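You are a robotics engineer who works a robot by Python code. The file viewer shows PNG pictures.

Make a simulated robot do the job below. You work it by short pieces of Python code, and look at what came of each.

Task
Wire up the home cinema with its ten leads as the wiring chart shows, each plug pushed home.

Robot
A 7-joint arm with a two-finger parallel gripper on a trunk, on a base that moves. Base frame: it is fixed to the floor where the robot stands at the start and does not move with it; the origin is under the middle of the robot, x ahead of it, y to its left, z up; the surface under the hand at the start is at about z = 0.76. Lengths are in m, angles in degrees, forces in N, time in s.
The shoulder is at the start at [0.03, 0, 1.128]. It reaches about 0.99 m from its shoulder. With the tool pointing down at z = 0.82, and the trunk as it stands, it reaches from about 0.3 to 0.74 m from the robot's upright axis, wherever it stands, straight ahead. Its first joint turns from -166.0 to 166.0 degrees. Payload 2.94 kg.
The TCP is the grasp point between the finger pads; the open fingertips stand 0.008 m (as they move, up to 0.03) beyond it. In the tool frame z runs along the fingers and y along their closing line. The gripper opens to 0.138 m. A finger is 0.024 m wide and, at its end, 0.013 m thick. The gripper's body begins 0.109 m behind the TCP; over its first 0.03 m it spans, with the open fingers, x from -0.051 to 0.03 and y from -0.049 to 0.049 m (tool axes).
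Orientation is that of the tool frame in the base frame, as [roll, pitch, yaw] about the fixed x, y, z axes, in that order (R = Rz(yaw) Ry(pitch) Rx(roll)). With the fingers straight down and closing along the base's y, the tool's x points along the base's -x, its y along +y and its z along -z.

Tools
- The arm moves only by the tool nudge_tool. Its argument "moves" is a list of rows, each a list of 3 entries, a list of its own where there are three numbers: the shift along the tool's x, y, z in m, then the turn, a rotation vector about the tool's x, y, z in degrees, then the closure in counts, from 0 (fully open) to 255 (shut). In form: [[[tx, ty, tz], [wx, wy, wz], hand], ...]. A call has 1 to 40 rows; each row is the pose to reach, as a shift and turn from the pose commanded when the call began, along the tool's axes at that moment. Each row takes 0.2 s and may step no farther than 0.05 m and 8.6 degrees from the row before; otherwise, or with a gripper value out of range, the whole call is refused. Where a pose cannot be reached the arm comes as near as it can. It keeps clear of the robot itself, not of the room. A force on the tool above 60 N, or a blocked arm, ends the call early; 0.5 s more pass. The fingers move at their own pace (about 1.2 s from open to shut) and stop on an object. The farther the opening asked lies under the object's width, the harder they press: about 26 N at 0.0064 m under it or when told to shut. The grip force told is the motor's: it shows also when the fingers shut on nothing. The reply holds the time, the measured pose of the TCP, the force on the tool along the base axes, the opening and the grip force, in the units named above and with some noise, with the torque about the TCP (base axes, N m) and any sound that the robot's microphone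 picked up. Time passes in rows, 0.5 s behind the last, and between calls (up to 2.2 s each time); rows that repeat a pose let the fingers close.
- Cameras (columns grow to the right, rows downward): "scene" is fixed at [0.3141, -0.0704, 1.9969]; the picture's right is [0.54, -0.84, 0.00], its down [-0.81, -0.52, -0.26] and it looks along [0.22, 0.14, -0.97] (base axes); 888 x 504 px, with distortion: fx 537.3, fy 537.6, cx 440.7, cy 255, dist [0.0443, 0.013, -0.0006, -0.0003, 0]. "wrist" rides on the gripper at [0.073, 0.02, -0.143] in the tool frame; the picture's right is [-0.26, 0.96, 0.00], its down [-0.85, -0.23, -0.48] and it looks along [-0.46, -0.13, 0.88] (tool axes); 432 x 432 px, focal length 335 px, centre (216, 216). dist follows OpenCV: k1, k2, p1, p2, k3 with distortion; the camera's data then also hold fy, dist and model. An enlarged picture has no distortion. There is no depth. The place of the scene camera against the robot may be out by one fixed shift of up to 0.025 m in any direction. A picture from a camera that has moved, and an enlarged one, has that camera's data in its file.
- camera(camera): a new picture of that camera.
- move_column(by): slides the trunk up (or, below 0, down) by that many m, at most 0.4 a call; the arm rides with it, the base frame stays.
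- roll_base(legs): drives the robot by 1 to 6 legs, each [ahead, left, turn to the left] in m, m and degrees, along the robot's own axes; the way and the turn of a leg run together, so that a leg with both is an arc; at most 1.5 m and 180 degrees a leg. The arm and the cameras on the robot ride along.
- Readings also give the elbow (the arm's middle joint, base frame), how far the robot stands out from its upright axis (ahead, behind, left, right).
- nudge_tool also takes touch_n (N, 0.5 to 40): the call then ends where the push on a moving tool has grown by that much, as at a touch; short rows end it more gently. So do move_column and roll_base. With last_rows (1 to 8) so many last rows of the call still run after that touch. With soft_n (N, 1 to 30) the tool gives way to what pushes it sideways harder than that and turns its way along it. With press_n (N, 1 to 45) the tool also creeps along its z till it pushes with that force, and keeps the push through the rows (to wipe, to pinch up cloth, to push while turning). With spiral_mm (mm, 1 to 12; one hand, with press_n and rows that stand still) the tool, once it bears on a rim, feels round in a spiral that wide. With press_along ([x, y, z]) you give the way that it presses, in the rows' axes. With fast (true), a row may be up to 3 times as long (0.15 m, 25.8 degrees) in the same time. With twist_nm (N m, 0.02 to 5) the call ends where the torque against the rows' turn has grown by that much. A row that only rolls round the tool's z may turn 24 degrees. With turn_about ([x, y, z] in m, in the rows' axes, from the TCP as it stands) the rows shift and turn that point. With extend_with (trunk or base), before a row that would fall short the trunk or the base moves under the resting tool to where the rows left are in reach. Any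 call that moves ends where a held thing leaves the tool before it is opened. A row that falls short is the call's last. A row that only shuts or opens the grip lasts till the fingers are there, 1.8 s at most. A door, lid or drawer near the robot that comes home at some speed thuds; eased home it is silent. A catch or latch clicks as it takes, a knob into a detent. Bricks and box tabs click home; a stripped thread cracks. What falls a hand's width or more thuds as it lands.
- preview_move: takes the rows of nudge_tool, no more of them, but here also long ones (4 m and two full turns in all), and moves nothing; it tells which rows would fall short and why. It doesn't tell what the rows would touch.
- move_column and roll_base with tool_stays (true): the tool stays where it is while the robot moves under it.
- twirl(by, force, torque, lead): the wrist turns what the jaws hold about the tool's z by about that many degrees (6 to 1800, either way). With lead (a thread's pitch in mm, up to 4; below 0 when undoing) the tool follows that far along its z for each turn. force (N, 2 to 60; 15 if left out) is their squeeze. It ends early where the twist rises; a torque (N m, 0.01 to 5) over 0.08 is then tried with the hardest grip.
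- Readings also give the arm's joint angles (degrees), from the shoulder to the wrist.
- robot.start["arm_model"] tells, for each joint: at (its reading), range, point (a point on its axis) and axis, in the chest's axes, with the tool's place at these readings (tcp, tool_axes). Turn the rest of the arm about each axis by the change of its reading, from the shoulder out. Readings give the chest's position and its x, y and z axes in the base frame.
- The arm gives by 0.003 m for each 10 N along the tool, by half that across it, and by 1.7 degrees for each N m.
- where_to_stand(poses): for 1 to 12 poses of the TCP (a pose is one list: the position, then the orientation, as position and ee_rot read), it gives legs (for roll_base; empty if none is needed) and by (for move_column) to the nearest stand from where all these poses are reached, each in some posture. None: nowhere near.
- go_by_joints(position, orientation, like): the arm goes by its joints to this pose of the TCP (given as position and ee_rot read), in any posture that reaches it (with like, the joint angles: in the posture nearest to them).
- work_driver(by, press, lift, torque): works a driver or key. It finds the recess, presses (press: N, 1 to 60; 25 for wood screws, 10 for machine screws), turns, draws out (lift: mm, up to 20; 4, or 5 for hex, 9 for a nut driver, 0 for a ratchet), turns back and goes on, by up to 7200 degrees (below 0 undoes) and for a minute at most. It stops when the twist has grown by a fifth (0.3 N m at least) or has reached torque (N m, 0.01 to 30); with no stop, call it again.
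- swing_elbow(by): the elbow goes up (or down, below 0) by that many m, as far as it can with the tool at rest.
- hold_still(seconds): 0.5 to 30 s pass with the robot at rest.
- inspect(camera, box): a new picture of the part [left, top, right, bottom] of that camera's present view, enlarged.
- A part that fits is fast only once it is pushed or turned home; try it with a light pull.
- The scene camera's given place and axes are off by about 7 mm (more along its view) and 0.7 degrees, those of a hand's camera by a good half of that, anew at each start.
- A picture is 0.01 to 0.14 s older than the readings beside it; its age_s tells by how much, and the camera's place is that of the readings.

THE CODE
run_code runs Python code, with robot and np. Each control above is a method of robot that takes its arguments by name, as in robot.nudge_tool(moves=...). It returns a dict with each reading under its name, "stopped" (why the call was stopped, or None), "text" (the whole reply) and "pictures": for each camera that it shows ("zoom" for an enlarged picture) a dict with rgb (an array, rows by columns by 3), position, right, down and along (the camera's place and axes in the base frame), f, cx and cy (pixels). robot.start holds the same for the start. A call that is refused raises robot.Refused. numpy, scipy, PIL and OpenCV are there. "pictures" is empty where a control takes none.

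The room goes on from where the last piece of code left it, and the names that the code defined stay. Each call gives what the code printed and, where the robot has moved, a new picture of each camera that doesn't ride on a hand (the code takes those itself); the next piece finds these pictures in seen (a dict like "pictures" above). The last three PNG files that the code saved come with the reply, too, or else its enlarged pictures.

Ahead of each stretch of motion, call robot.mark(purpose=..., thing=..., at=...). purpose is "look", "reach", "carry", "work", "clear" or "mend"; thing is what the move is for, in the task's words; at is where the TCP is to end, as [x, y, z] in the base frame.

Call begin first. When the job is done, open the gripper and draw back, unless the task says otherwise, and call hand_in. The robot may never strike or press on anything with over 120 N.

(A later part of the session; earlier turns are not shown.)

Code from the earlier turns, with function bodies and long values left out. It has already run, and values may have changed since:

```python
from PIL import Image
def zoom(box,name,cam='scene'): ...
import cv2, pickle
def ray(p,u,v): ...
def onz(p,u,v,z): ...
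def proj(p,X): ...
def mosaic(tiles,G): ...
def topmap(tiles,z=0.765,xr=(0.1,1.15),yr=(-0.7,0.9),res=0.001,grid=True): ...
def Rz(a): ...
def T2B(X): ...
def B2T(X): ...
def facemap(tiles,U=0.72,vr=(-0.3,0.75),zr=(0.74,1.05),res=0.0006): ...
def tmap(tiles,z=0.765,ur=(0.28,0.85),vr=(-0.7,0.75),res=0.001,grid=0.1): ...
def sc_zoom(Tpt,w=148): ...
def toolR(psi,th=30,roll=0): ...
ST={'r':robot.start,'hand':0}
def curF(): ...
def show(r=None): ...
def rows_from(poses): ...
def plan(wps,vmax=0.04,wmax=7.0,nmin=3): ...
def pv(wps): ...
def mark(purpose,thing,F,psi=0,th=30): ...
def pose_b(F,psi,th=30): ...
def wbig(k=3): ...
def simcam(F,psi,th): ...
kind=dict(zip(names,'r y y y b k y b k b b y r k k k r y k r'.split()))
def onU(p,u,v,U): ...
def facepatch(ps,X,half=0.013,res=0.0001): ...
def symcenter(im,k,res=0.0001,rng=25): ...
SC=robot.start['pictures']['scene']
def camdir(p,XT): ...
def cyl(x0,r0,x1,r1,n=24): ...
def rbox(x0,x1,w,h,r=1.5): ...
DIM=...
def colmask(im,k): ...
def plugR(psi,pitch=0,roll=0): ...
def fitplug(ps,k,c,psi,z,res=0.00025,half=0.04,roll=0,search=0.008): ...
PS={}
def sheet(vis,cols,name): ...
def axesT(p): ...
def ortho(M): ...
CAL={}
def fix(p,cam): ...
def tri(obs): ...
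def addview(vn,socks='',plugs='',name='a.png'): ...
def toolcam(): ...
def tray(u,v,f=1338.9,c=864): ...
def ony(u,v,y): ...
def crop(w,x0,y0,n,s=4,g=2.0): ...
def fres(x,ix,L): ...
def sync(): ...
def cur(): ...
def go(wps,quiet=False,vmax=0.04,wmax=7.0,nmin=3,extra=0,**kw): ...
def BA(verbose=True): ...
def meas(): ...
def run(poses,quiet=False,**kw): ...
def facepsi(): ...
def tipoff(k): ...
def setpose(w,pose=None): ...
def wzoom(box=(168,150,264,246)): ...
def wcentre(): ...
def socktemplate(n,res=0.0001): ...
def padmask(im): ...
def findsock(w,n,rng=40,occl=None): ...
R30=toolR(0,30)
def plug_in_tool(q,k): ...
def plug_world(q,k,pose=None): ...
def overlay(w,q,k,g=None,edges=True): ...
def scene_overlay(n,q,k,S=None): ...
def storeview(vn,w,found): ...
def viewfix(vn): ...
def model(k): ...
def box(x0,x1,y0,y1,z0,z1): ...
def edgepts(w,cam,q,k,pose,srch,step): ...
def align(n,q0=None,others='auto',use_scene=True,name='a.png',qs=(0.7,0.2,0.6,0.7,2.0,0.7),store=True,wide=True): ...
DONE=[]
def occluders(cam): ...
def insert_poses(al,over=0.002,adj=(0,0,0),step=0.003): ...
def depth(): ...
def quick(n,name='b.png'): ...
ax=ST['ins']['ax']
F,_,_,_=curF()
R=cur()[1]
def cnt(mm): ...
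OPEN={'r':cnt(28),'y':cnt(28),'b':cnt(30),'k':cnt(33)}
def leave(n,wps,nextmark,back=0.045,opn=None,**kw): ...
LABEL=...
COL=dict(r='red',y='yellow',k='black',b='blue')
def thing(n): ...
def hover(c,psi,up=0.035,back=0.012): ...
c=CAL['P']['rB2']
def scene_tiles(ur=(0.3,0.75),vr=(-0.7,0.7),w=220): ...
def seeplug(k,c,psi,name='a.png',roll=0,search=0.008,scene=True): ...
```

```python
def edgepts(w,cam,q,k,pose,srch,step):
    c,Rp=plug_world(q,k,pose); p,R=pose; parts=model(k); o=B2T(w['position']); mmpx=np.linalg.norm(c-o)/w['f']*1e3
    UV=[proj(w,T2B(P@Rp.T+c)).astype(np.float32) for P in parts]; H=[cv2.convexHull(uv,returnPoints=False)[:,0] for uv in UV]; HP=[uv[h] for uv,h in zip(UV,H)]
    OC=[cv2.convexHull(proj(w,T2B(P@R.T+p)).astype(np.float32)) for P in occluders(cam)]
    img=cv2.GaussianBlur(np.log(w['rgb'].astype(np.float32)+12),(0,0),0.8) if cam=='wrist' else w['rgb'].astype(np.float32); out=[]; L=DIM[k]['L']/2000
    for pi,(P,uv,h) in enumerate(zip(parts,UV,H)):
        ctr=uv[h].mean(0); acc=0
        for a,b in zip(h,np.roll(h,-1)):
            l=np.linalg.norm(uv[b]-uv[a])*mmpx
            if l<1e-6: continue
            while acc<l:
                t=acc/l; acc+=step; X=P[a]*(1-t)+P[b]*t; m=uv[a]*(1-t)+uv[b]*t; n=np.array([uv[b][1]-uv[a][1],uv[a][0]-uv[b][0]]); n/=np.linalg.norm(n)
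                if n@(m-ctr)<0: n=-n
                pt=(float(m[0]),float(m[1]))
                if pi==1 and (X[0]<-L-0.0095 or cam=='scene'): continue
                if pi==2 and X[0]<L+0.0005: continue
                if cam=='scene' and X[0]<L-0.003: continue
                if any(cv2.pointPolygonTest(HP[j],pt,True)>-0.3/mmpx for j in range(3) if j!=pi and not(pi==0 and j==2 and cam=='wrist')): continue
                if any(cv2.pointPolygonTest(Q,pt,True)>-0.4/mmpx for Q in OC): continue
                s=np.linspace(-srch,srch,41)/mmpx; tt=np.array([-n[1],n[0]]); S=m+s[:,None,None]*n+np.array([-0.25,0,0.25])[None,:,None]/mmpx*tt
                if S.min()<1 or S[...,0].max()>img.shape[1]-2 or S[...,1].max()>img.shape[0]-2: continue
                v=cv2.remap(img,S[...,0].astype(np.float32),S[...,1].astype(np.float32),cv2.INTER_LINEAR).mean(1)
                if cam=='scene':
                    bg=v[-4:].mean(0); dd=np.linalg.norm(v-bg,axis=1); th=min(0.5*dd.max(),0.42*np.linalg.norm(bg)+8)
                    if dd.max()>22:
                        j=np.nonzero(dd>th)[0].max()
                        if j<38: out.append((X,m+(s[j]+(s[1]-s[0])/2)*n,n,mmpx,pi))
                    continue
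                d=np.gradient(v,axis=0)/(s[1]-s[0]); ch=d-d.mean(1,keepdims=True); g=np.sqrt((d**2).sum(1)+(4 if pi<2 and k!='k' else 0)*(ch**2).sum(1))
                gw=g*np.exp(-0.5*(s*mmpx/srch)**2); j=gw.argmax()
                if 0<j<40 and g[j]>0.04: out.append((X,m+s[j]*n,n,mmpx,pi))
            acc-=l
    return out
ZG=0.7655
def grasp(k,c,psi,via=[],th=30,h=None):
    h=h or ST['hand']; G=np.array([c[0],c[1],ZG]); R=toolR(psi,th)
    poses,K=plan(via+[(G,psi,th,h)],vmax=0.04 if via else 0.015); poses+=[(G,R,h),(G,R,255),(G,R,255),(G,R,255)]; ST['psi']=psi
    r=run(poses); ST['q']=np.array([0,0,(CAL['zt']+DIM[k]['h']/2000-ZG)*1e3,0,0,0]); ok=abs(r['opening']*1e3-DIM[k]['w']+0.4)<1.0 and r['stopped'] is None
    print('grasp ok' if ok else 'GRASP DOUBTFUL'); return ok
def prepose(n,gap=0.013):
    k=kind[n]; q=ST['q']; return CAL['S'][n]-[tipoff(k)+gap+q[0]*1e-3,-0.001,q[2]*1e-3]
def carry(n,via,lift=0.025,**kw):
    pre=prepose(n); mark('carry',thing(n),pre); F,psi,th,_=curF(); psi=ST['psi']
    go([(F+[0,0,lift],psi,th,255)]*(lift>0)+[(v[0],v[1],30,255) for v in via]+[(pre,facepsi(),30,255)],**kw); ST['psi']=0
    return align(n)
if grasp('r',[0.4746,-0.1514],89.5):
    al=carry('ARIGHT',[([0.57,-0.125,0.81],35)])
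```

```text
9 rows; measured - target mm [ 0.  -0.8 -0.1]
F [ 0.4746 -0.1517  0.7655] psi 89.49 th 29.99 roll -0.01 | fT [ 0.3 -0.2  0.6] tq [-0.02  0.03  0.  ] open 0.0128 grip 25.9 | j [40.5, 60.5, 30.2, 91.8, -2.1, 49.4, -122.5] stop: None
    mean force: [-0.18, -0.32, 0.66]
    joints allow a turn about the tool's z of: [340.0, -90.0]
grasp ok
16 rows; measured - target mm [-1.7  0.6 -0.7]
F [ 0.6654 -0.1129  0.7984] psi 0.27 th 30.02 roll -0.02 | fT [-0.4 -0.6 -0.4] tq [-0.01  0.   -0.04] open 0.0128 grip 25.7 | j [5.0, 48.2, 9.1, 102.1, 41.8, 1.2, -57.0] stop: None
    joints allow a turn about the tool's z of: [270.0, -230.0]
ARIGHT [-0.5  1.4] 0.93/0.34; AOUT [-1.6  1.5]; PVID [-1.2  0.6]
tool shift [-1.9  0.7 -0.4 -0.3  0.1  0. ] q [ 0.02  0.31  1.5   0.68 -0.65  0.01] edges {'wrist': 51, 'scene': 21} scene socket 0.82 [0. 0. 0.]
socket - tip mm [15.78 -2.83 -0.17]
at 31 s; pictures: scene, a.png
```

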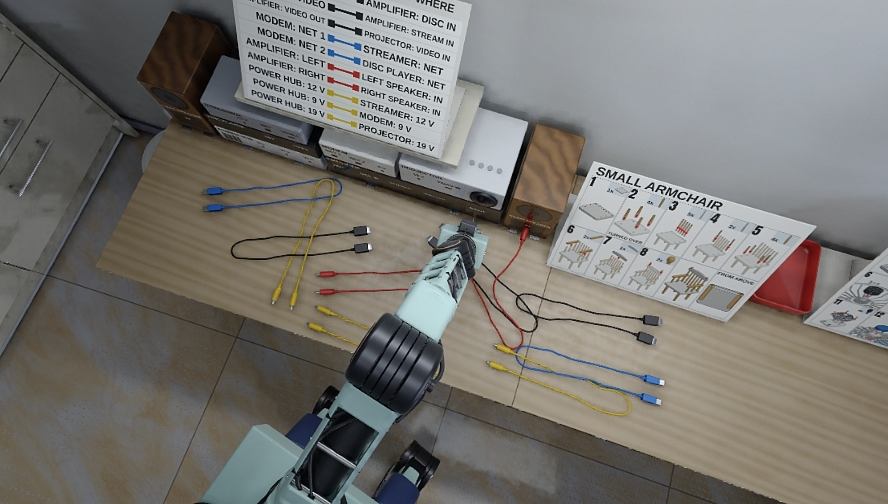

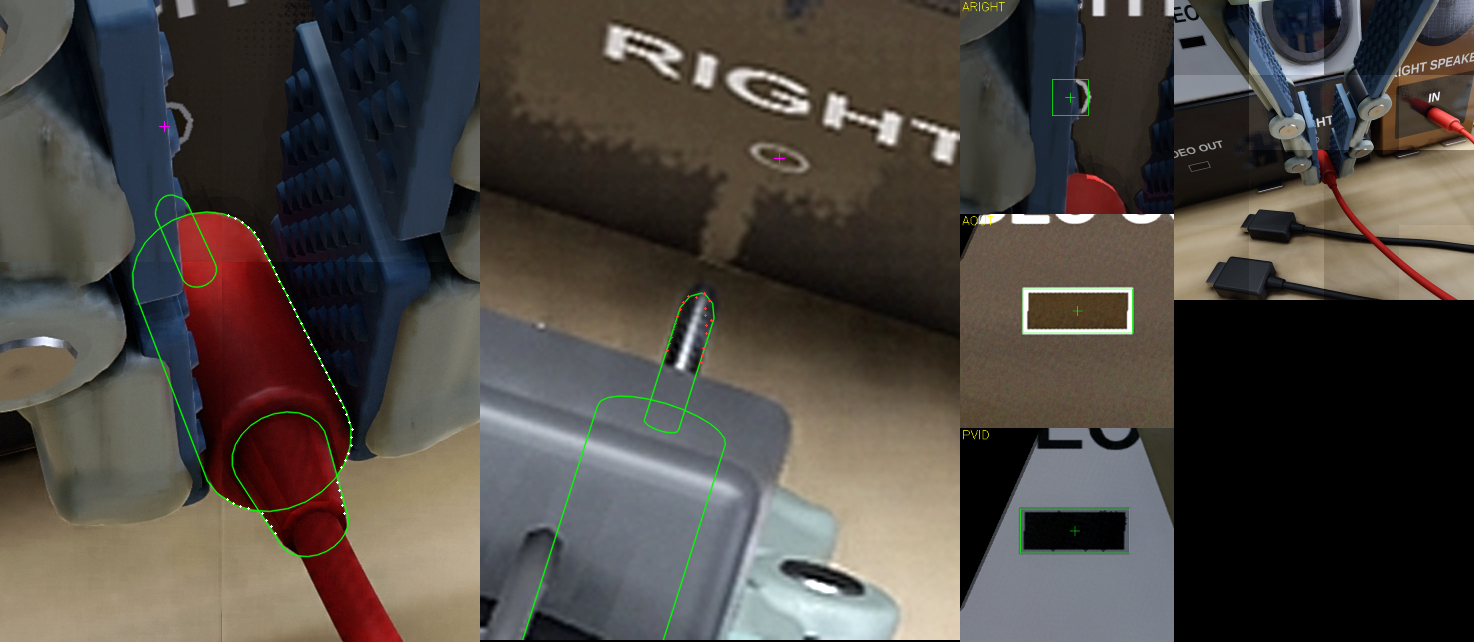

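```python
def push(al,adj=(0,0,0),tn=11,pull=True,over=0.011):
    n=al['n']; poses=insert_poses(al,over=over,adj=adj); ax=ST['ins']['ax']; F,R,_=poses[-1]
    mark('work','%s lead, plug into %s'%(COL[kind[n]],LABEL[n]),F-ax*over); kw={}
    if pull: poses+=[(F-ax*d,R,255) for d in(0.002,0.0035,0.0035,0.0035)]; kw=dict(last_rows=4)
    r=run(poses,touch_n=tn,**kw); print('tip - socket',depth(),'pin',DIM[kind[n]]['pin']); quick(n); return r
r=push(al,adj=(0,0,0.3))
```

```text
17 rows; measured - target mm [-7.8 -0.6 -0.6]
F [ 0.6919 -0.1152  0.7978] psi -0.27 th 30.90 roll -0.01 | fT [ 4.7  0.7 -1.1] tq [ 0.05 -0.    0.02] open 0.0128 grip 26.2 | j [1.4, 50.5, 5.3, 96.5, 42.2, 4.0, -54.7] stop: None
    joints allow a turn about the tool's z of: [260.0, -230.0]
    a touch in row 12; it went on from row 14
    heard: snap
tip - socket [array([12.7, -0.5,  0.1]), array([13.6, -0.4, -0.5])] pin 14
at 35 s; pictures: scene, b.png
```

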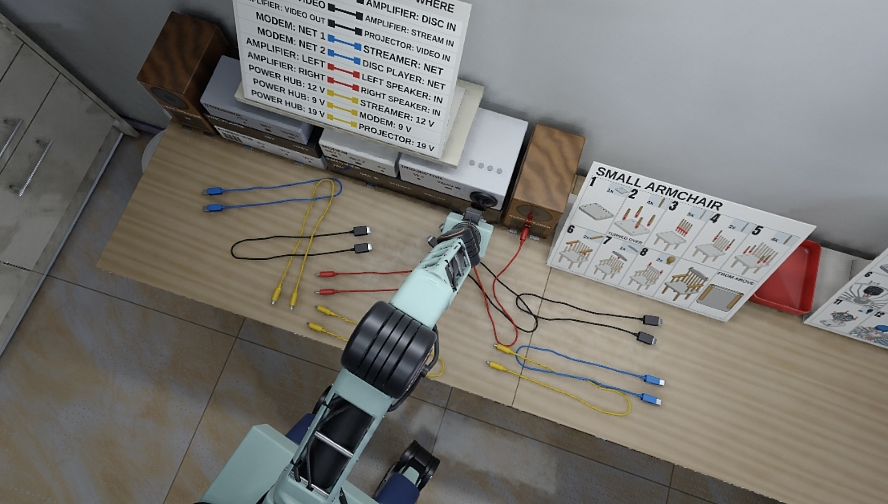

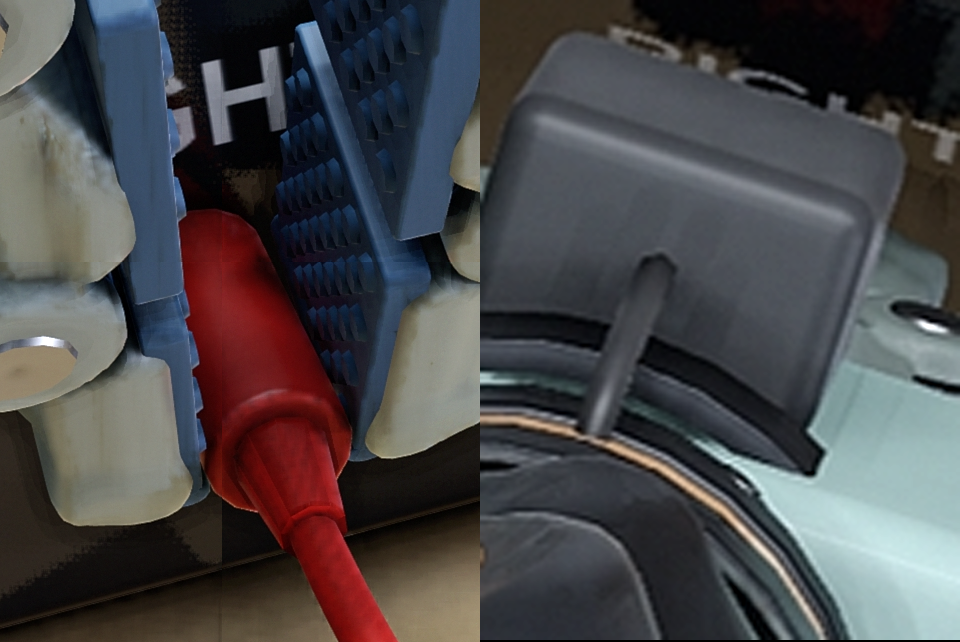

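```python
def store_al(al):
    keep=ST['pose']; ST['pose']=al['pose0']; storeview('al'+al['n'],dict(al['wb'],rgb=None),[(m,X) for m,X,_ in al['found']]); ST['pose']=keep
store_al(al); BA()
def push(al,adj=(0,0,0),tn=11,pull=True,over=0.011):
    n=al['n']; poses=insert_poses(al,over=over,adj=adj); ax=ST['ins']['ax']; F,R,_=poses[-1]
    mark('work','%s lead, plug into %s'%(COL[kind[n]],LABEL[n]),F-ax*over); kw={}
    if pull: poses+=[(F-ax*d,R,255) for d in(0.001,0.0018,0.0018)]; kw=dict(last_rows=3)
    r=run(poses,touch_n=tn,**kw); print('tip - socket',depth(),'pin',DIM[kind[n]]['pin']); quick(n); return r
c=CAL['P']['kB2']; print(c,PS['kB2'][1],CAL['P']['kB1'],PS['kB1'][1]); psi=PS['kB2'][1]
leave('ARIGHT',[([0.615,-0.08,0.835],35,30,OPEN['k']),(hover(c,psi),psi,30,OPEN['k'])],('reach',thing('AOUT'),c,psi))
X,psi=seeplug('k',c,psi)
Image.fromarray(sc_zoom(CAL['S']['ARIGHT']+[-0.02,0.015,0])['rgb']).save('b.png')
```

```text
sc [ -2.54 -13.86 -10.43  -5.88   5.62  -3.09] +- [2.18 2.54 1.98 1.99 1.89 1.87]
wr [  1.16  -3.83   7.82 -10.65  -1.62  -0.71] +- [0.32 0.26 0.36 0.95 1.65 1.43]
zt [759.37] +- [0.66]
face [708.29  -2.69] +- [0.85 2.06]
dz [799.16 841.25 787.1  799.28 874.26 894.22 799.06 901.32] +- [0.61 0.6  0.66 0.74 0.56 0.54 0.65 0.57]
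scene rms mm 0.12 [] 
start rms mm 0.05 [] [ 0.5 -0.   0.  -0.5  0.3  1.1]
look rms mm 0.15 [] [ 0.3  0.3  0.3  0.4 -0.8 -1.1]
h1 rms mm 0.07 [] [ 0.2 -1.   1.  -0.1 -0.4  0.5]
g1 rms mm 0.08 [] [ 0.6 -0.4 -0.6 -0.5 -0.2  0.9]
p1 rms mm 0.03 [] [-0.6  0.8 -0.3  0.4  0.5 -0.8]
alARIGHT rms mm 0.03 [] [-1.1  0.3 -0.3  0.6  0.3 -0.5]
[ 0.61455292 -0.04483275  0.76487296] 64.3136298461223 [ 0.65208542 -0.06333349  0.76487296] 62.8688891177914
released: open 0.0276 f [-1.2 -0.3  0.7]
13 rows; measured - target mm [-0.4 -0.5  1.3]
F [ 0.6092 -0.0559  0.8004] psi 64.29 th 29.97 roll 0.18 | fT [ 0.6 -0.6 -1.1] tq [ 0.02 -0.    0.01] open 0.0329 grip 0.0 | j [23.7, 56.4, 26.7, 89.5, 13.2, 36.7, -97.4] stop: None
    joints allow a turn about the tool's z of: [300.0, -120.0]
wrist [ 0.6144 -0.0456  0.7649] 62.5
scene [ 0.6147 -0.0449  0.7649] 64.2
at 39 s; pictures: scene, a.png, b.png
```

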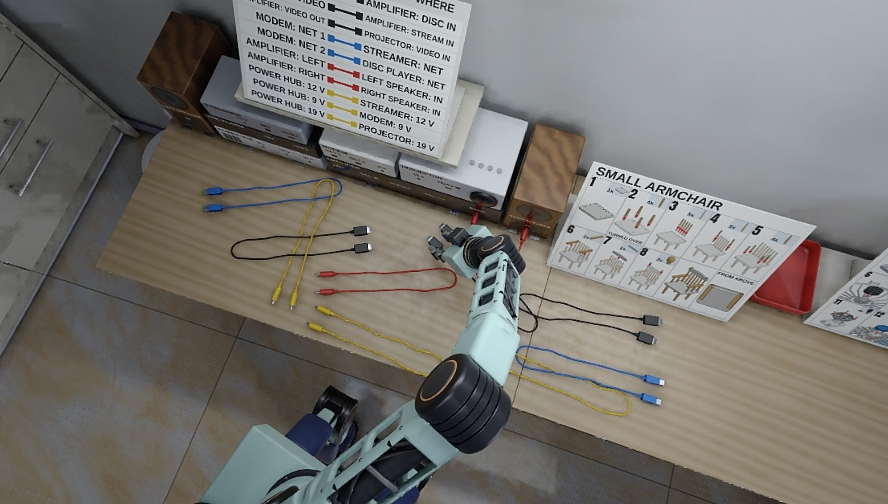

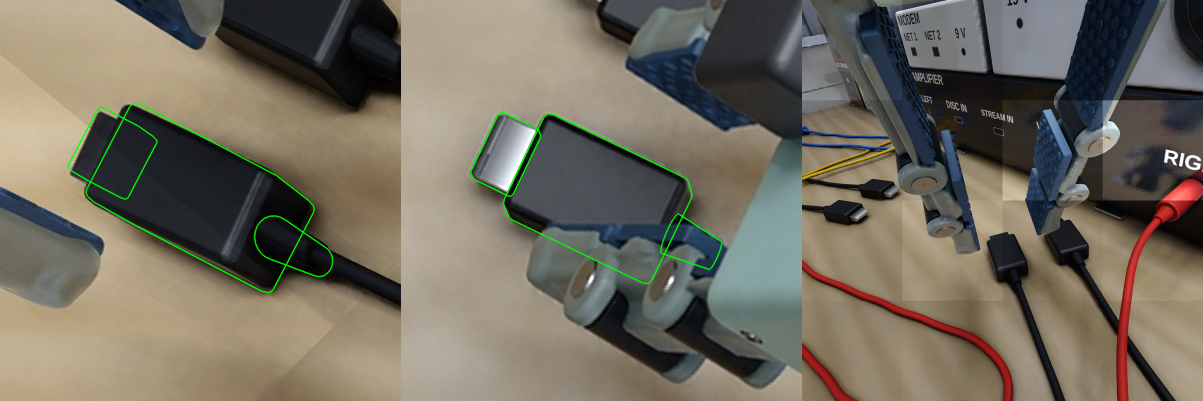

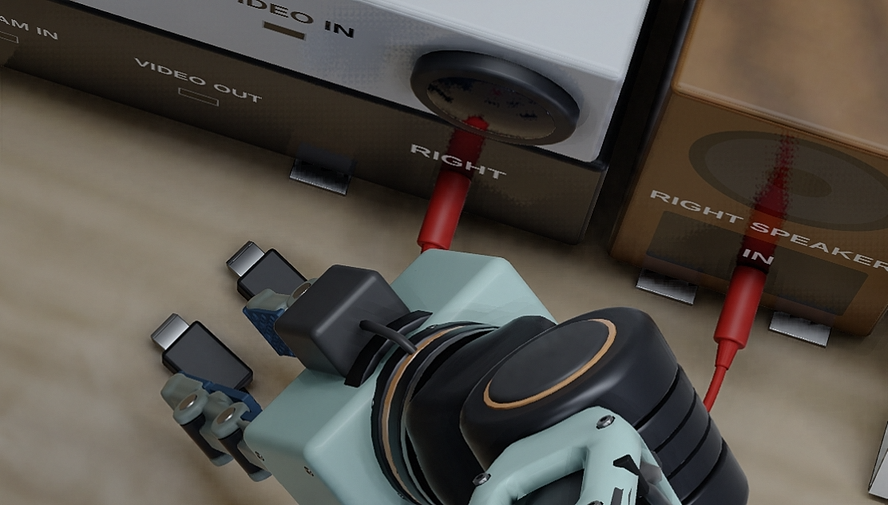

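```python
CAL['zt']=0.7597
if grasp('k',[0.6146,-0.0451],64.0):
    al=carry('AOUT',[([0.635,-0.022,0.799],30)],lift=0.018)
```

```text
9 rows; measured - target mm [-1.1 -0.6  1.1]
F [ 0.6142 -0.0453  0.7659] psi 63.94 th 29.96 roll -0.02 | fT [ 0.7  1.2 -0.7] tq [ 0.02 -0.01  0.04] open 0.0213 grip 26.3 | j [22.4, 60.5, 26.7, 88.8, 12.9, 32.4, -97.9] stop: None
    mean force: [0.28, 0.17, 0.13]
    joints allow a turn about the tool's z of: [300.0, -120.0]
grasp ok
12 rows; measured - target mm [ 0.4 -2.1 -1.3]
F [ 0.6705 -0.0093  0.799 ] psi 0.09 th 29.97 roll -0.07 | fT [ 0.3  0.4 -1.3] tq [ 0.01 -0.   -0.03] open 0.0213 grip 25.5 | j [-13.9, 47.2, 0.4, 103.2, 48.8, -0.5, -49.3] stop: None
    joints allow a turn about the tool's z of: [270.0, -330.0]
AOUT [0.5 0.8] 0.92/0.72; ASTR [0.  0.8]; PVID [0.5 0.6]
tool shift [-0.2 -0.1 -0.6  0.5 -0.1 -0.8] q [ 0.48  0.16 -0.67  0.52  0.2   0.04] edges {'wrist': 94, 'scene': 38} scene socket 0.71 [ 0.  -0.1  0.4]
socket - tip mm [12.6  -0.62  1.36]
at 44 s; pictures: scene, a.png
```

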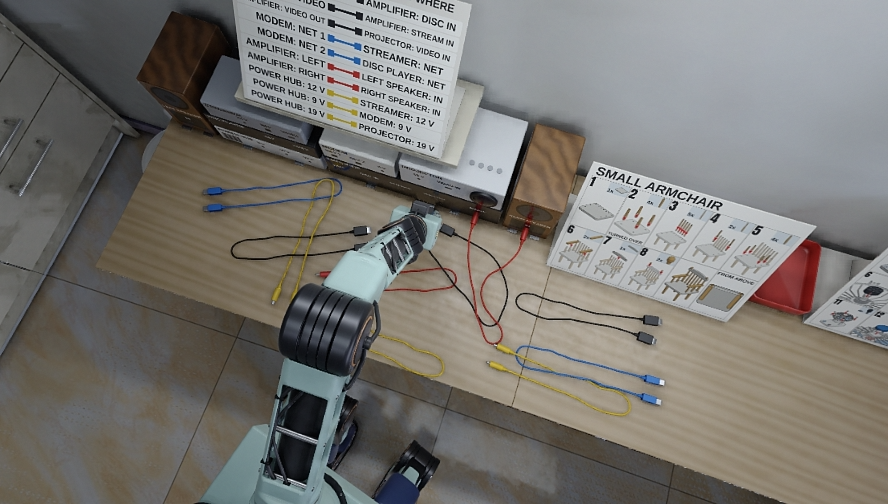

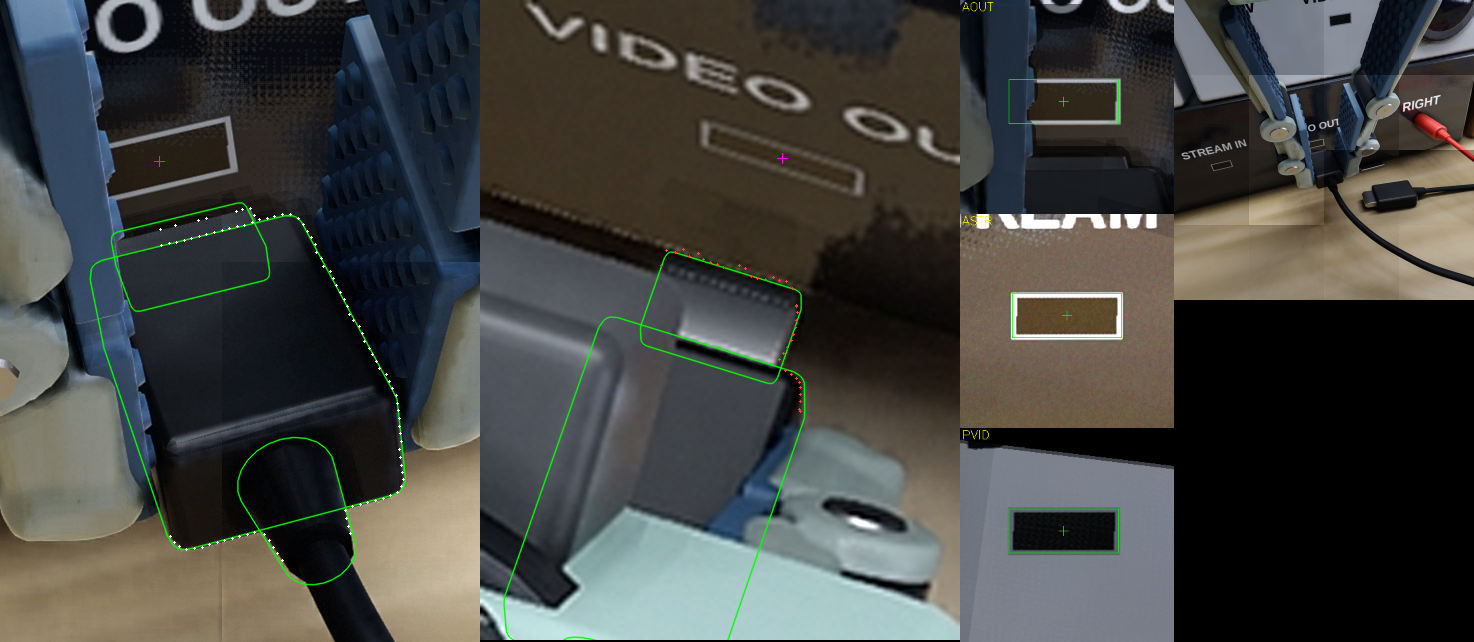

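```python
r=push(al,tn=15,pull=False,over=0.012)
```

```text
12 rows; measured - target mm [-11.6   0.4  -0.4]
F [ 0.6926 -0.009   0.7997] psi -0.65 th 29.40 roll -0.18 | fT [-2.3 -2.  -1.5] tq [-0.02  0.1  -0.03] open 0.0213 grip 26.1 | j [-20.2, 49.5, -7.8, 97.7, 49.6, 5.6, -45.4] stop: stopped in row 12: the force on the tool changed by as much as was asked; the commanded pose now lies on the row's line, as far along as the tool got
    joints allow a turn about the tool's z of: [240.0, -240.0]
    heard: snap
    stopped in row 12: the force on the tool changed by as much as was asked; the commanded pose now lies on the row's line, as far along as the tool got
tip - socket [array([ 9.7,  0.6, -0.3]), array([ 9.4,  0.3, -0.5])] pin 9
at 47 s; pictures: scene, b.png
```

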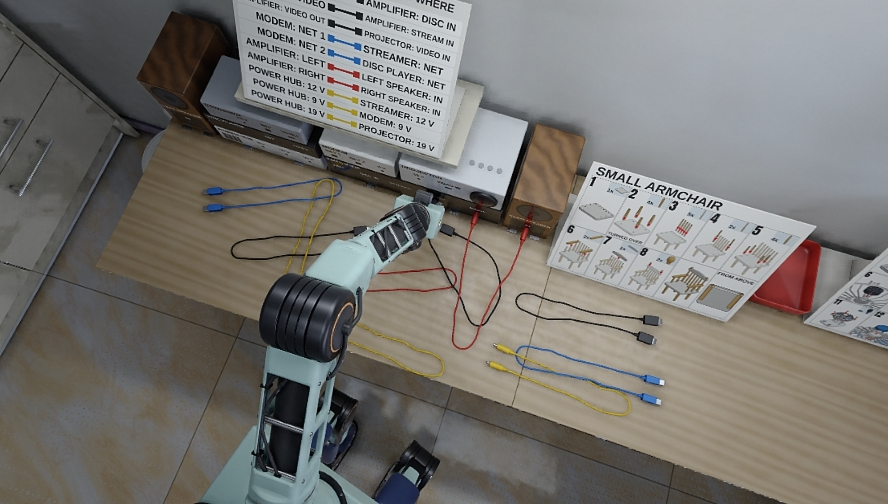

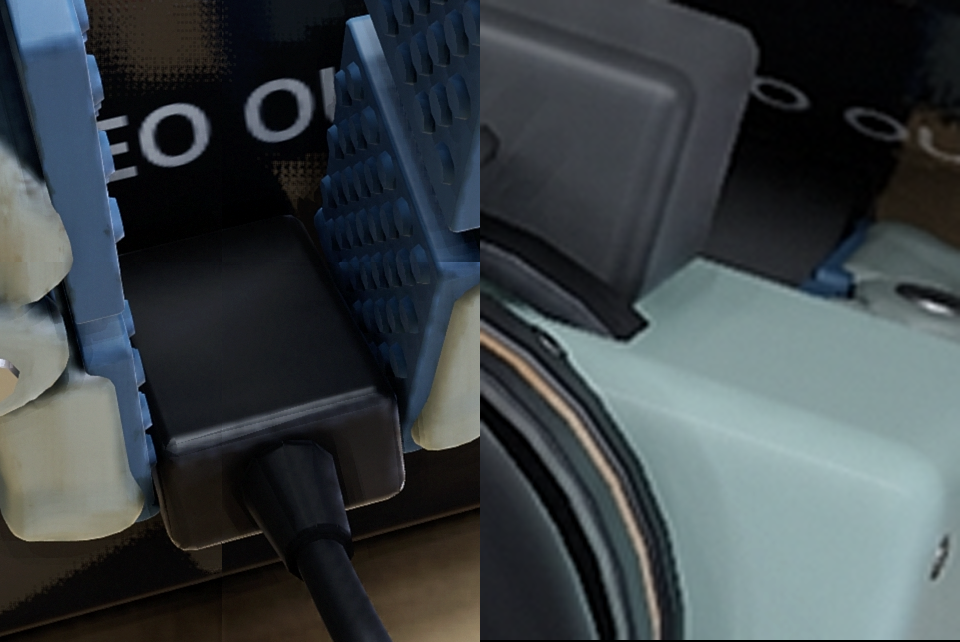

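```python
def pull(d=0.0028):
    F=curF()[0]; R=cur()[1]; ax=ST['ins']['ax']; r=run([(F-ax*x,R,255) for x in(d/2,d,d,d)],quiet=True)
    print('pull',[l for l in r['text'].split('\n') if 'mean' in l or 'heard' in l],'tip - socket',depth()[1]); return r
def settilt(th):
    global R30,ZG,TILT
    TILT=th; R30=toolR(0,th); ZG=0.7655-0.012*(0.5-np.sin(np.radians(th)))
def grasp(k,c,psi,via=[],h=None):
    th=TILT; h=h or ST['hand']; G=np.array([c[0],c[1],ZG]); R=toolR(psi,th)
    poses,K=plan(via+[(G,psi,th,h)],vmax=0.04 if via else 0.015); poses+=[(G,R,h),(G,R,255),(G,R,255),(G,R,255)]; ST['psi']=psi
    r=run(poses); ST['q']=np.array([0,0,(CAL['zt']+DIM[k]['h']/2000-ZG)*1e3,0,0,0]); ok=abs(r['opening']*1e3-DIM[k]['w'])<1.0 and r['stopped'] is None
    print('grasp ok' if ok else 'GRASP DOUBTFUL'); return ok
def carry(n,via,lift=0.025,**kw):
    pre=prepose(n); mark('carry',thing(n),pre,0,TILT); F,psi,th,_=curF(); psi=ST['psi']
    go([(F+[0,0,lift],psi,th,255)]*(lift>0)+[(v[0],v[1],TILT,255) for v in via]+[(pre,facepsi(),TILT,255)],**kw); ST['psi']=0
    return align(n)
store_al(al)
r=pull()
c,psi,im=fitplug([fix(sc_zoom(CAL['P']['kB1']),'scene')],'k',CAL['P']['kB1'],63,0.7652,search=0.004); print(c,psi); Image.fromarray(im).save('b.png')
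c=CAL['P']['kB1']; psi=62
if B2T(r['force'])[0]>-0.5:
    settilt(24)
    leave('AOUT',[([0.64,-0.05,0.83],35,26,cnt(30)),(hover(c,psi,0.03,0.008),psi,24,cnt(29))],('reach',thing('PVID'),c,psi,24),opn=cnt(31))
    X,psi=seeplug('k',c,psi)
```

```text
pull ['mean force: [2.9, -1.52, -1.24]'] tip - socket [9.3 0.8 0. ]
[ 0.6562119  -0.06004276  0.7652    ] 82.17077996088788
released: open 0.0314 f [-0.7 -0.6  0.2]
13 rows; measured - target mm [-0.5 -0.3 -1.2]
F [ 0.6481 -0.0705  0.7944] psi 62.11 th 24.11 roll 0.04 | fT [-0.2  0.3 -0.9] tq [-0.    0.02  0.03] open 0.029 grip 0.1 | j [11.5, 57.8, 13.9, 79.1, 18.8, 41.7, -94.9] stop: None
    joints allow a turn about the tool's z of: [290.0, -120.0]
wrist [ 0.6557 -0.0592  0.7652] 81.1
scene [ 0.6562 -0.0599  0.7652] 82.3
at 52 s; pictures: scene, b.png, a.png
```

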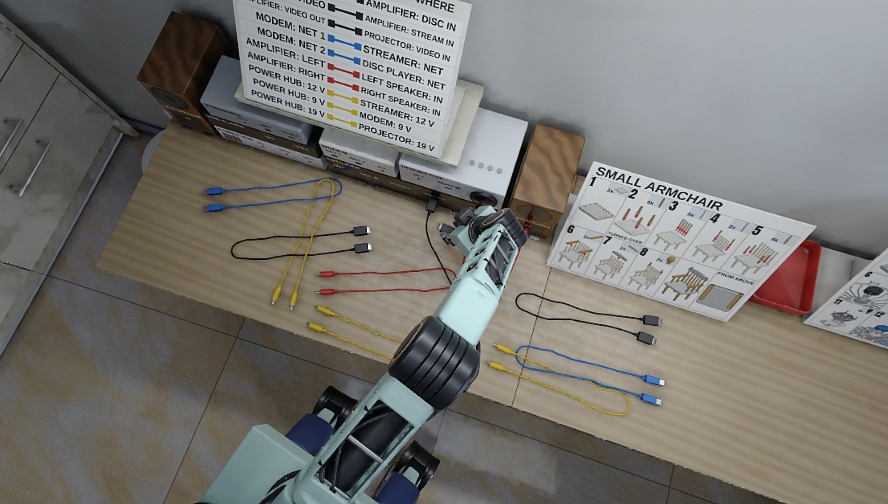

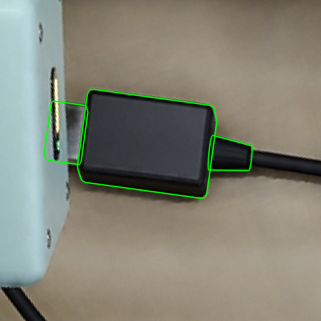

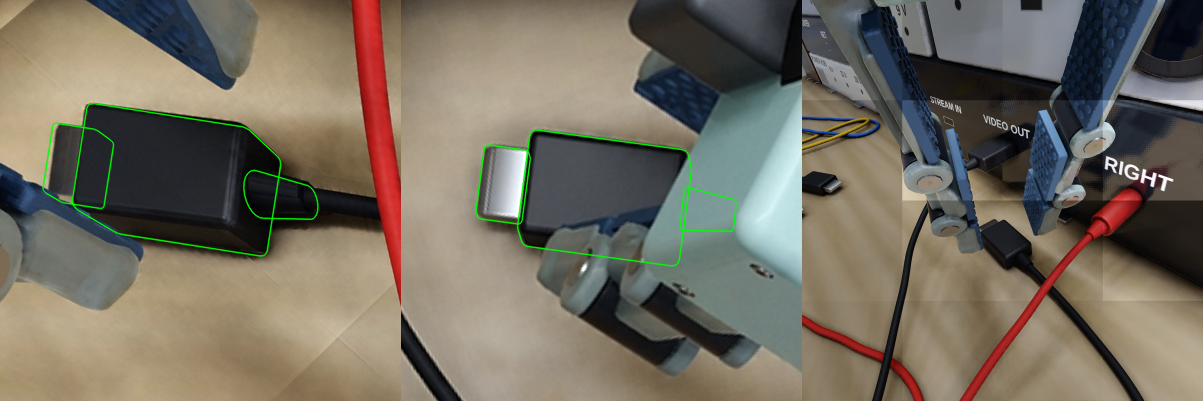

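```python
c=[0.6560,-0.0596]
if grasp('k',c,68,h=cnt(34)):
    al=carry('PVID',[([0.645,-0.05,0.85],35)],lift=0.03)
else: quick('PVID')
```

```text
9 rows; measured - target mm [1.3 1.7 0.3]
F [ 0.6564 -0.0591  0.7645] psi 67.99 th 24.00 roll -0.03 | fT [-0.3 -0.1  1.1] tq [0.03 0.02 0.  ] open 0.0213 grip 25.8 | j [9.8, 63.3, 14.2, 73.0, 16.3, 43.7, -97.7] stop: None
    mean force: [-0.57, -0.11, 1.68]
    joints allow a turn about the tool's z of: [290.0, -110.0]
grasp ok
13 rows; measured - target mm [ 0.9 -1.   1.6]
F [ 0.6708 -0.0422  0.8941] psi 0.21 th 23.96 roll 0.00 | fT [ 0.2 -0.8  0. ] tq [0.02 0.01 0.03] open 0.0213 grip 26.4 | j [-22.1, 38.8, -15.8, 96.8, 28.5, 23.8, -27.0] stop: None
    joints allow a turn about the tool's z of: [230.0, -220.0]
PVID [-0.1 -1.5] 0.98/0.78; ASTR [-0.4 -1.5]; P19 [-0.2 -1.5]
tool shift [-0.2  0.1  1.6  0.6 -0.   0. ] q [-0.2   0.01  1.1   0.86 -0.78  0.53] edges {'wrist': 103, 'scene': 6} scene socket 0.72 [ 0.  -0.3  0.3]
socket - tip mm [13.01 -1.21 -2.22]
at 57 s; pictures: scene, a.png
```

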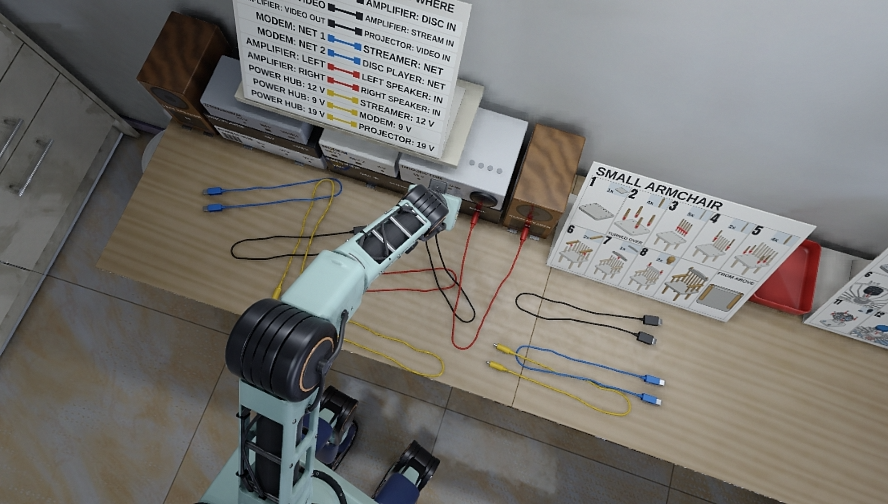

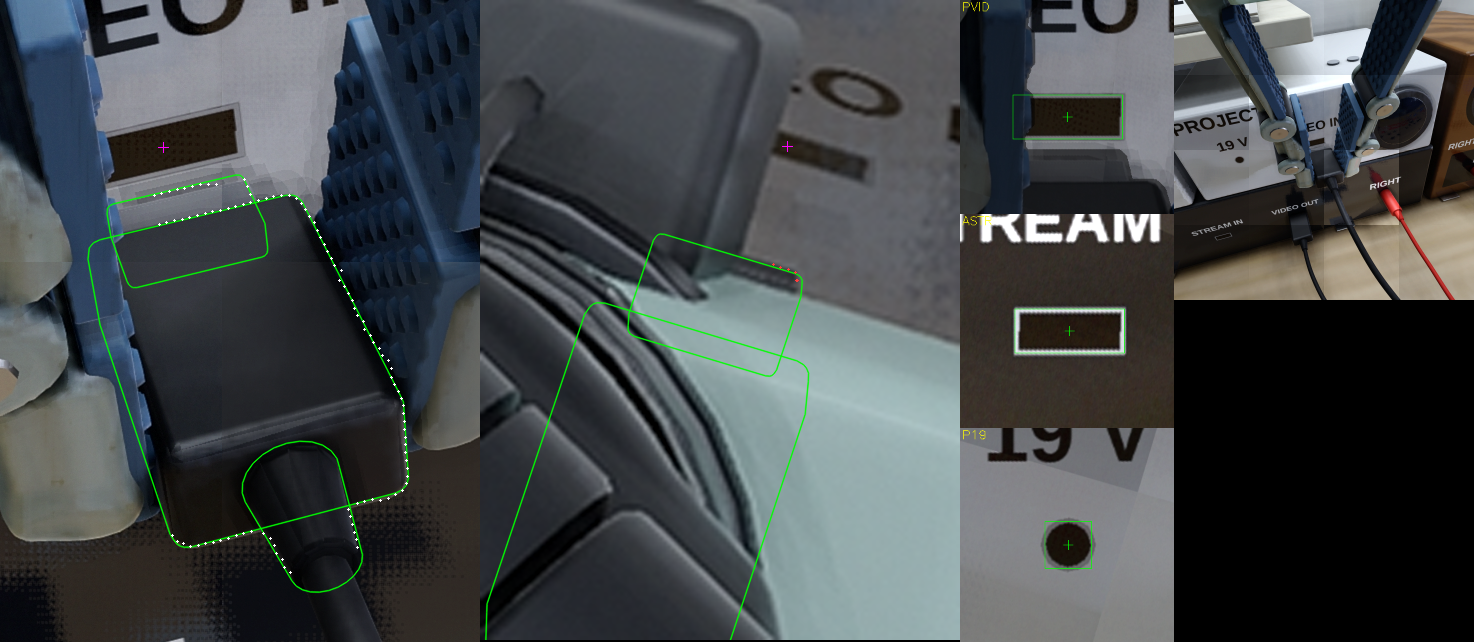

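```python
def push(al,adj=(0,0,0),tn=15,pull=True,over=0.014):
    n=al['n']; poses=insert_poses(al,over=over,adj=adj); ax=ST['ins']['ax']; F,R,_=poses[-1]
    mark('work','%s lead, plug into %s'%(COL[kind[n]],LABEL[n]),F-ax*over,0,TILT); kw={}
    if pull: poses+=[(F-ax*d,R,255) for d in(0.0012,0.0022,0.0022)]; kw=dict(last_rows=3)
    r=run(poses,touch_n=tn,**kw); d=depth(); print('tip - socket',d,'pin',DIM[kind[n]]['pin']); quick(n)
    r['home']=('snap' in r['text']) and abs(d[1][0]-DIM[kind[n]]['pin'])<2.5; print('HOME' if r['home'] else 'NOT HOME?'); return r
r=push(al); store_al(al)
def overview(name='a.png',**kw):
    T=scene_tiles(); Image.fromarray(tmap(T,z=0.765,ur=(0.28,0.78),vr=(-0.68,0.70),res=0.001)).save(name); return T
T=overview()
```

```text
16 rows; measured - target mm [-11.4  -1.3  -0.6]
F [ 0.6925 -0.0442  0.8925] psi -0.55 th 25.39 roll -0.53 | fT [3.2 0.2 0.8] tq [-0.01 -0.12  0.02] open 0.0213 grip 25.9 | j [-22.7, 41.2, -16.3, 93.6, 28.3, 23.0, -25.2] stop: None
    joints allow a turn about the tool's z of: [220.0, -220.0]
    a touch in row 12; it went on from row 14
    heard: snap
tip - socket [array([ 8.9, -1.2, -0.3]), array([ 9.4, -1.2, -0.3])] pin 9
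HOME
at 61 s; pictures: scene, b.png, a.png
```

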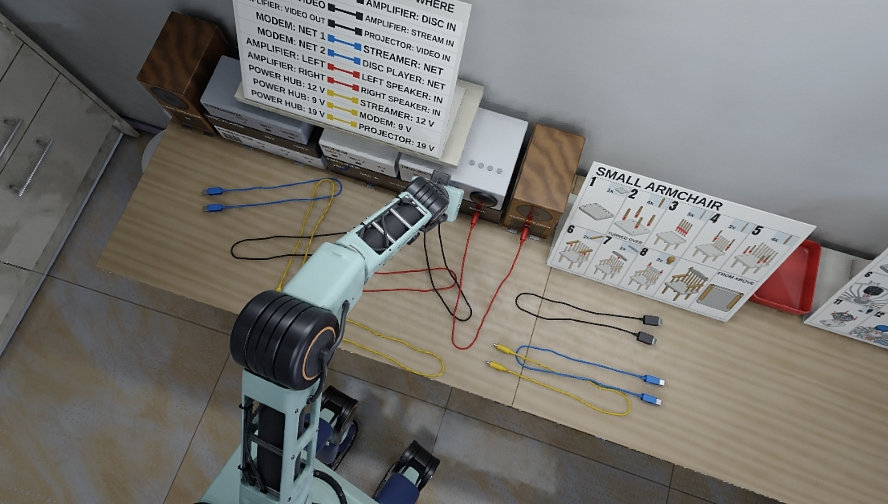

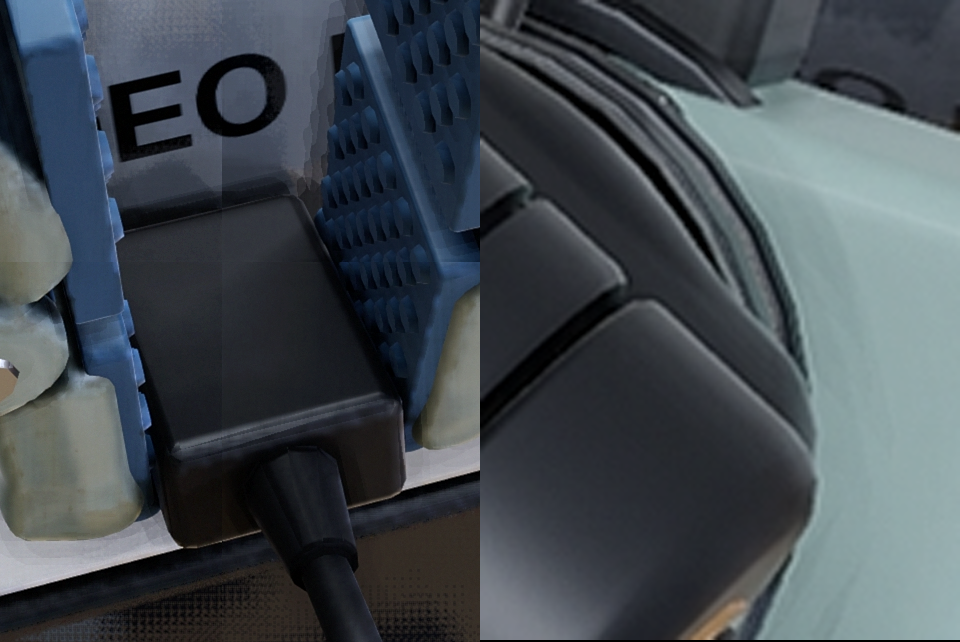

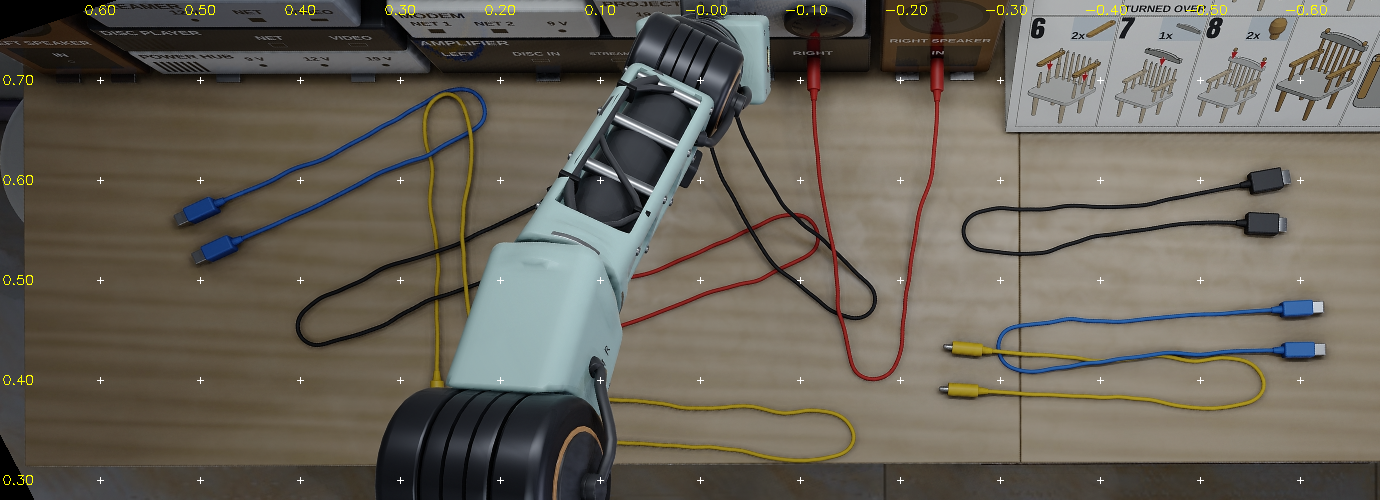

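```python
def pvt(F,psi,th=30,dV=0,via=None):
    F=np.array(F,float)-[0,dV,0]; F0,p0,t0,_=curF(); wps=[(F0+[-0.04,0,0.04],p0,t0,200),((F0+F)/2*[0.9,1,0]+[0,0,0.92],(psi+p0)/2,th,200),(F,psi,th,200)]
    poses,K=plan(wps,vmax=0.049,wmax=8.4); return robot.preview_move(moves=rows_from(poses))['text'].replace('\n',' ')[:230]
ST['psi']=0
for nm,F,psi in [('HUB19',CAL['S']['HUB19']-[0.012,0,0],0),('HUB9',CAL['S']['HUB9']-[0.012,0,0],0),('S12',CAL['S']['S12']-[0.012,0,0],0),('LSPK',CAL['S']['LSPK']-[0.012,0,0],0),('kC1',CAL['P']['kC1'],-82),('kC2',CAL['P']['kC2'],-91),('bB1',CAL['P']['bB1'],-88),('bB2',CAL['P']['bB2'],-90),('yA2',CAL['P']['yA2'],186),('yA2-',CAL['P']['yA2'],-174),('bA1',CAL['P']['bA1'],112),('rA1',CAL['P']['rA1'],110),('kA1',CAL['P']['kA1'],-65)]:
    print(nm,'|',pvt(F,psi))
```

```text
HUB19 | every row is in reach
HUB9 | every row is in reach
S12 | every row is in reach
LSPK | would fall short: row 15, 16, 17, 18 (row 15: the arm is stretched; short by 0.03 m and 0.0 degrees; no clear posture reaches the last pose from here; it does with the base 0.141 m ahead and 0.141 to the left; with extend_with the
kC1 | every row is in reach
kC2 | every row is in reach
bB1 | every row is in reach
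bB2 | every row is in reach
yA2 | every row is in reach
yA2- | every row is in reach
bA1 | every row is in reach
rA1 | every row is in reach
kA1 | every row is in reach
at 61 s; pictures: scene
```

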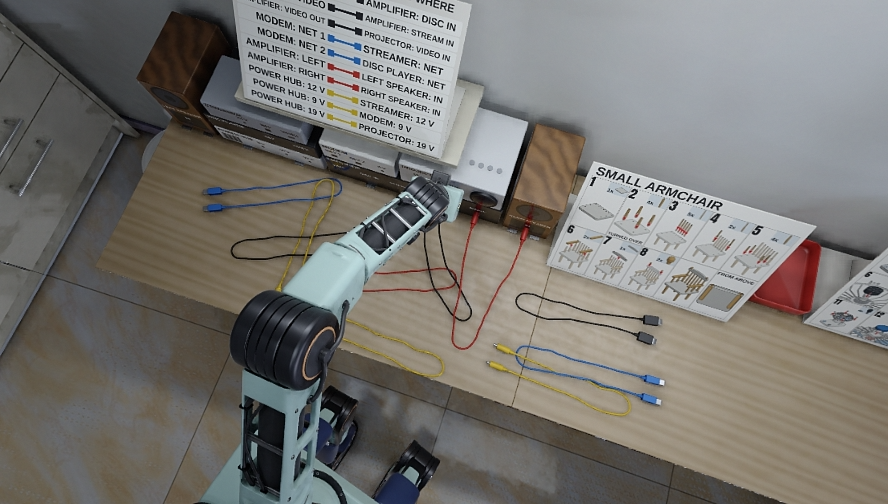

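```python
BA(verbose=False); CAL['zt']=0.7597
settilt(30); c=CAL['P']['yA2']; psi=183
leave('PVID',[([0.53,0.08,0.89],80,30,OPEN['y']),(hover(c,psi),psi,30,OPEN['y'])],('reach',thing('HUB19'),c,psi),opn=cnt(32),wmax=8)
X,psi=seeplug('y',c,186)
```

```text
released: open 0.032 f [-0.5  0.1  0. ]
27 rows; measured - target mm [0.7 0.2 0.5]
F [0.4002 0.2221 0.8011] psi -177.07 th 30.11 roll 0.02 | fT [0.  0.4 0.2] tq [ 0.02 -0.    0.01] open 0.0276 grip 0.0 | j [-17.6, 61.4, 33.3, 82.7, -17.3, 71.3, -144.5] stop: None
    joints allow a turn about the tool's z of: [360.0, -50.0]
wrist [0.3865 0.2205 0.7662] 188.3
scene [0.3839 0.2174 0.7662] 167.5
at 68 s; pictures: scene, a.png
```

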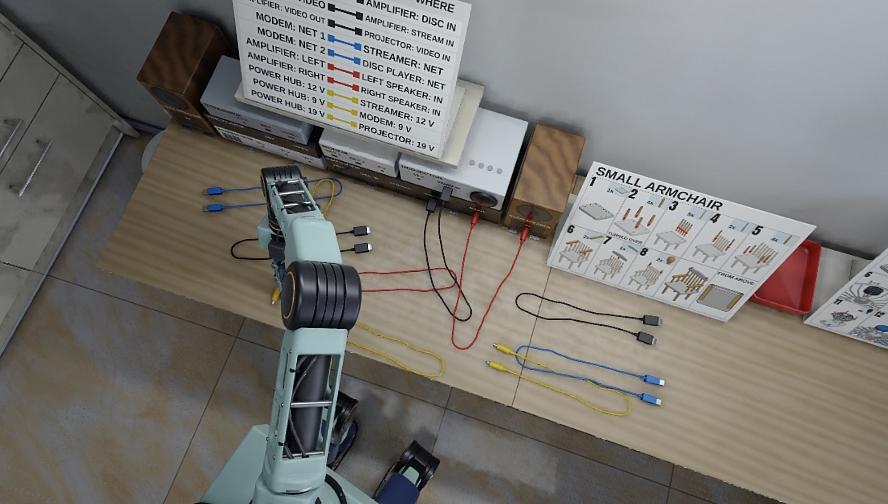

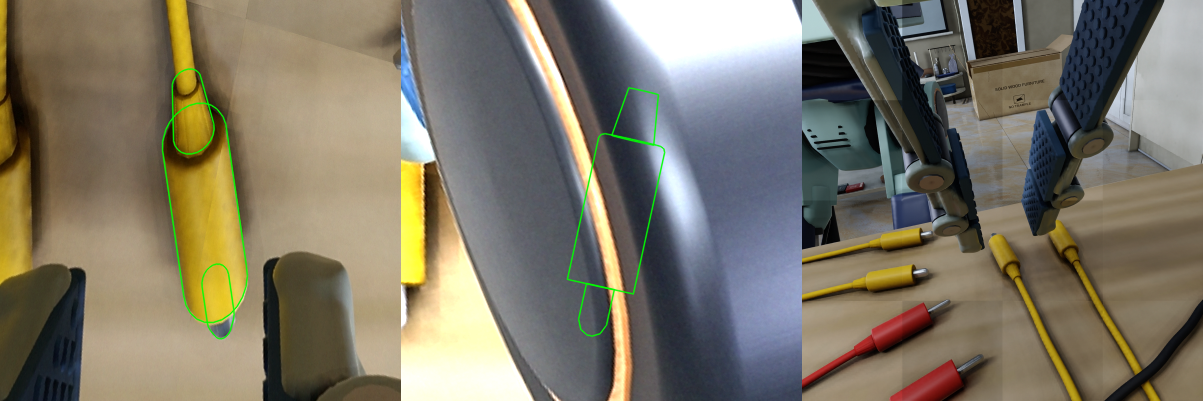

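```python
ST['psi']=183
if grasp('y',[0.3872,0.2207],187):
    al=carry('HUB19',[([0.47,0.28,0.815],125),([0.585,0.315,0.805],50)],wmax=8)
```

```text
9 rows; measured - target mm [-0.3  0.3  0.8]
F [0.3871 0.2208 0.7659] psi -173.05 th 29.99 roll 0.00 | fT [ 0.3 -1.1 -0.9] tq [-0.   -0.02  0.01] open 0.013 grip 25.2 | j [-19.7, 63.9, 31.5, 84.2, -19.1, 67.5, -146.7] stop: None
    mean force: [-0.08, 0.14, 0.12]
    joints allow a turn about the tool's z of: [360.0, -50.0]
grasp ok
27 rows; measured - target mm [ 0.7 -0.2 -0.5]
F [0.6701 0.3067 0.7859] psi 0.18 th 30.01 roll 0.09 | fT [0.7 0.4 0.4] tq [-0.    0.03 -0.01] open 0.0131 grip 26.2 | j [-73.8, 68.5, -44.6, 80.3, 54.9, 23.6, -0.5] stop: None
    joints allow a turn about the tool's z of: [180.0, -260.0]
HUB19 [-1.5 -0.1] 0.98/0.50; HUB12 [-1.7 -0.3]; DNET [-1.2 -0.5]; ALEFT [-1.7  0. ]
tool shift [ 0.3  1.5 -0.   1.7  0.2 -0.1] q [ 1.62  0.36 -0.05  2.05 -0.11  0.01] edges {'wrist': 51, 'scene': 47} scene socket 0.96 [ 0.  -0.1  0.1]
socket - tip mm [10.64 -3.69  1.09]
at 76 s; pictures: scene, a.png
```

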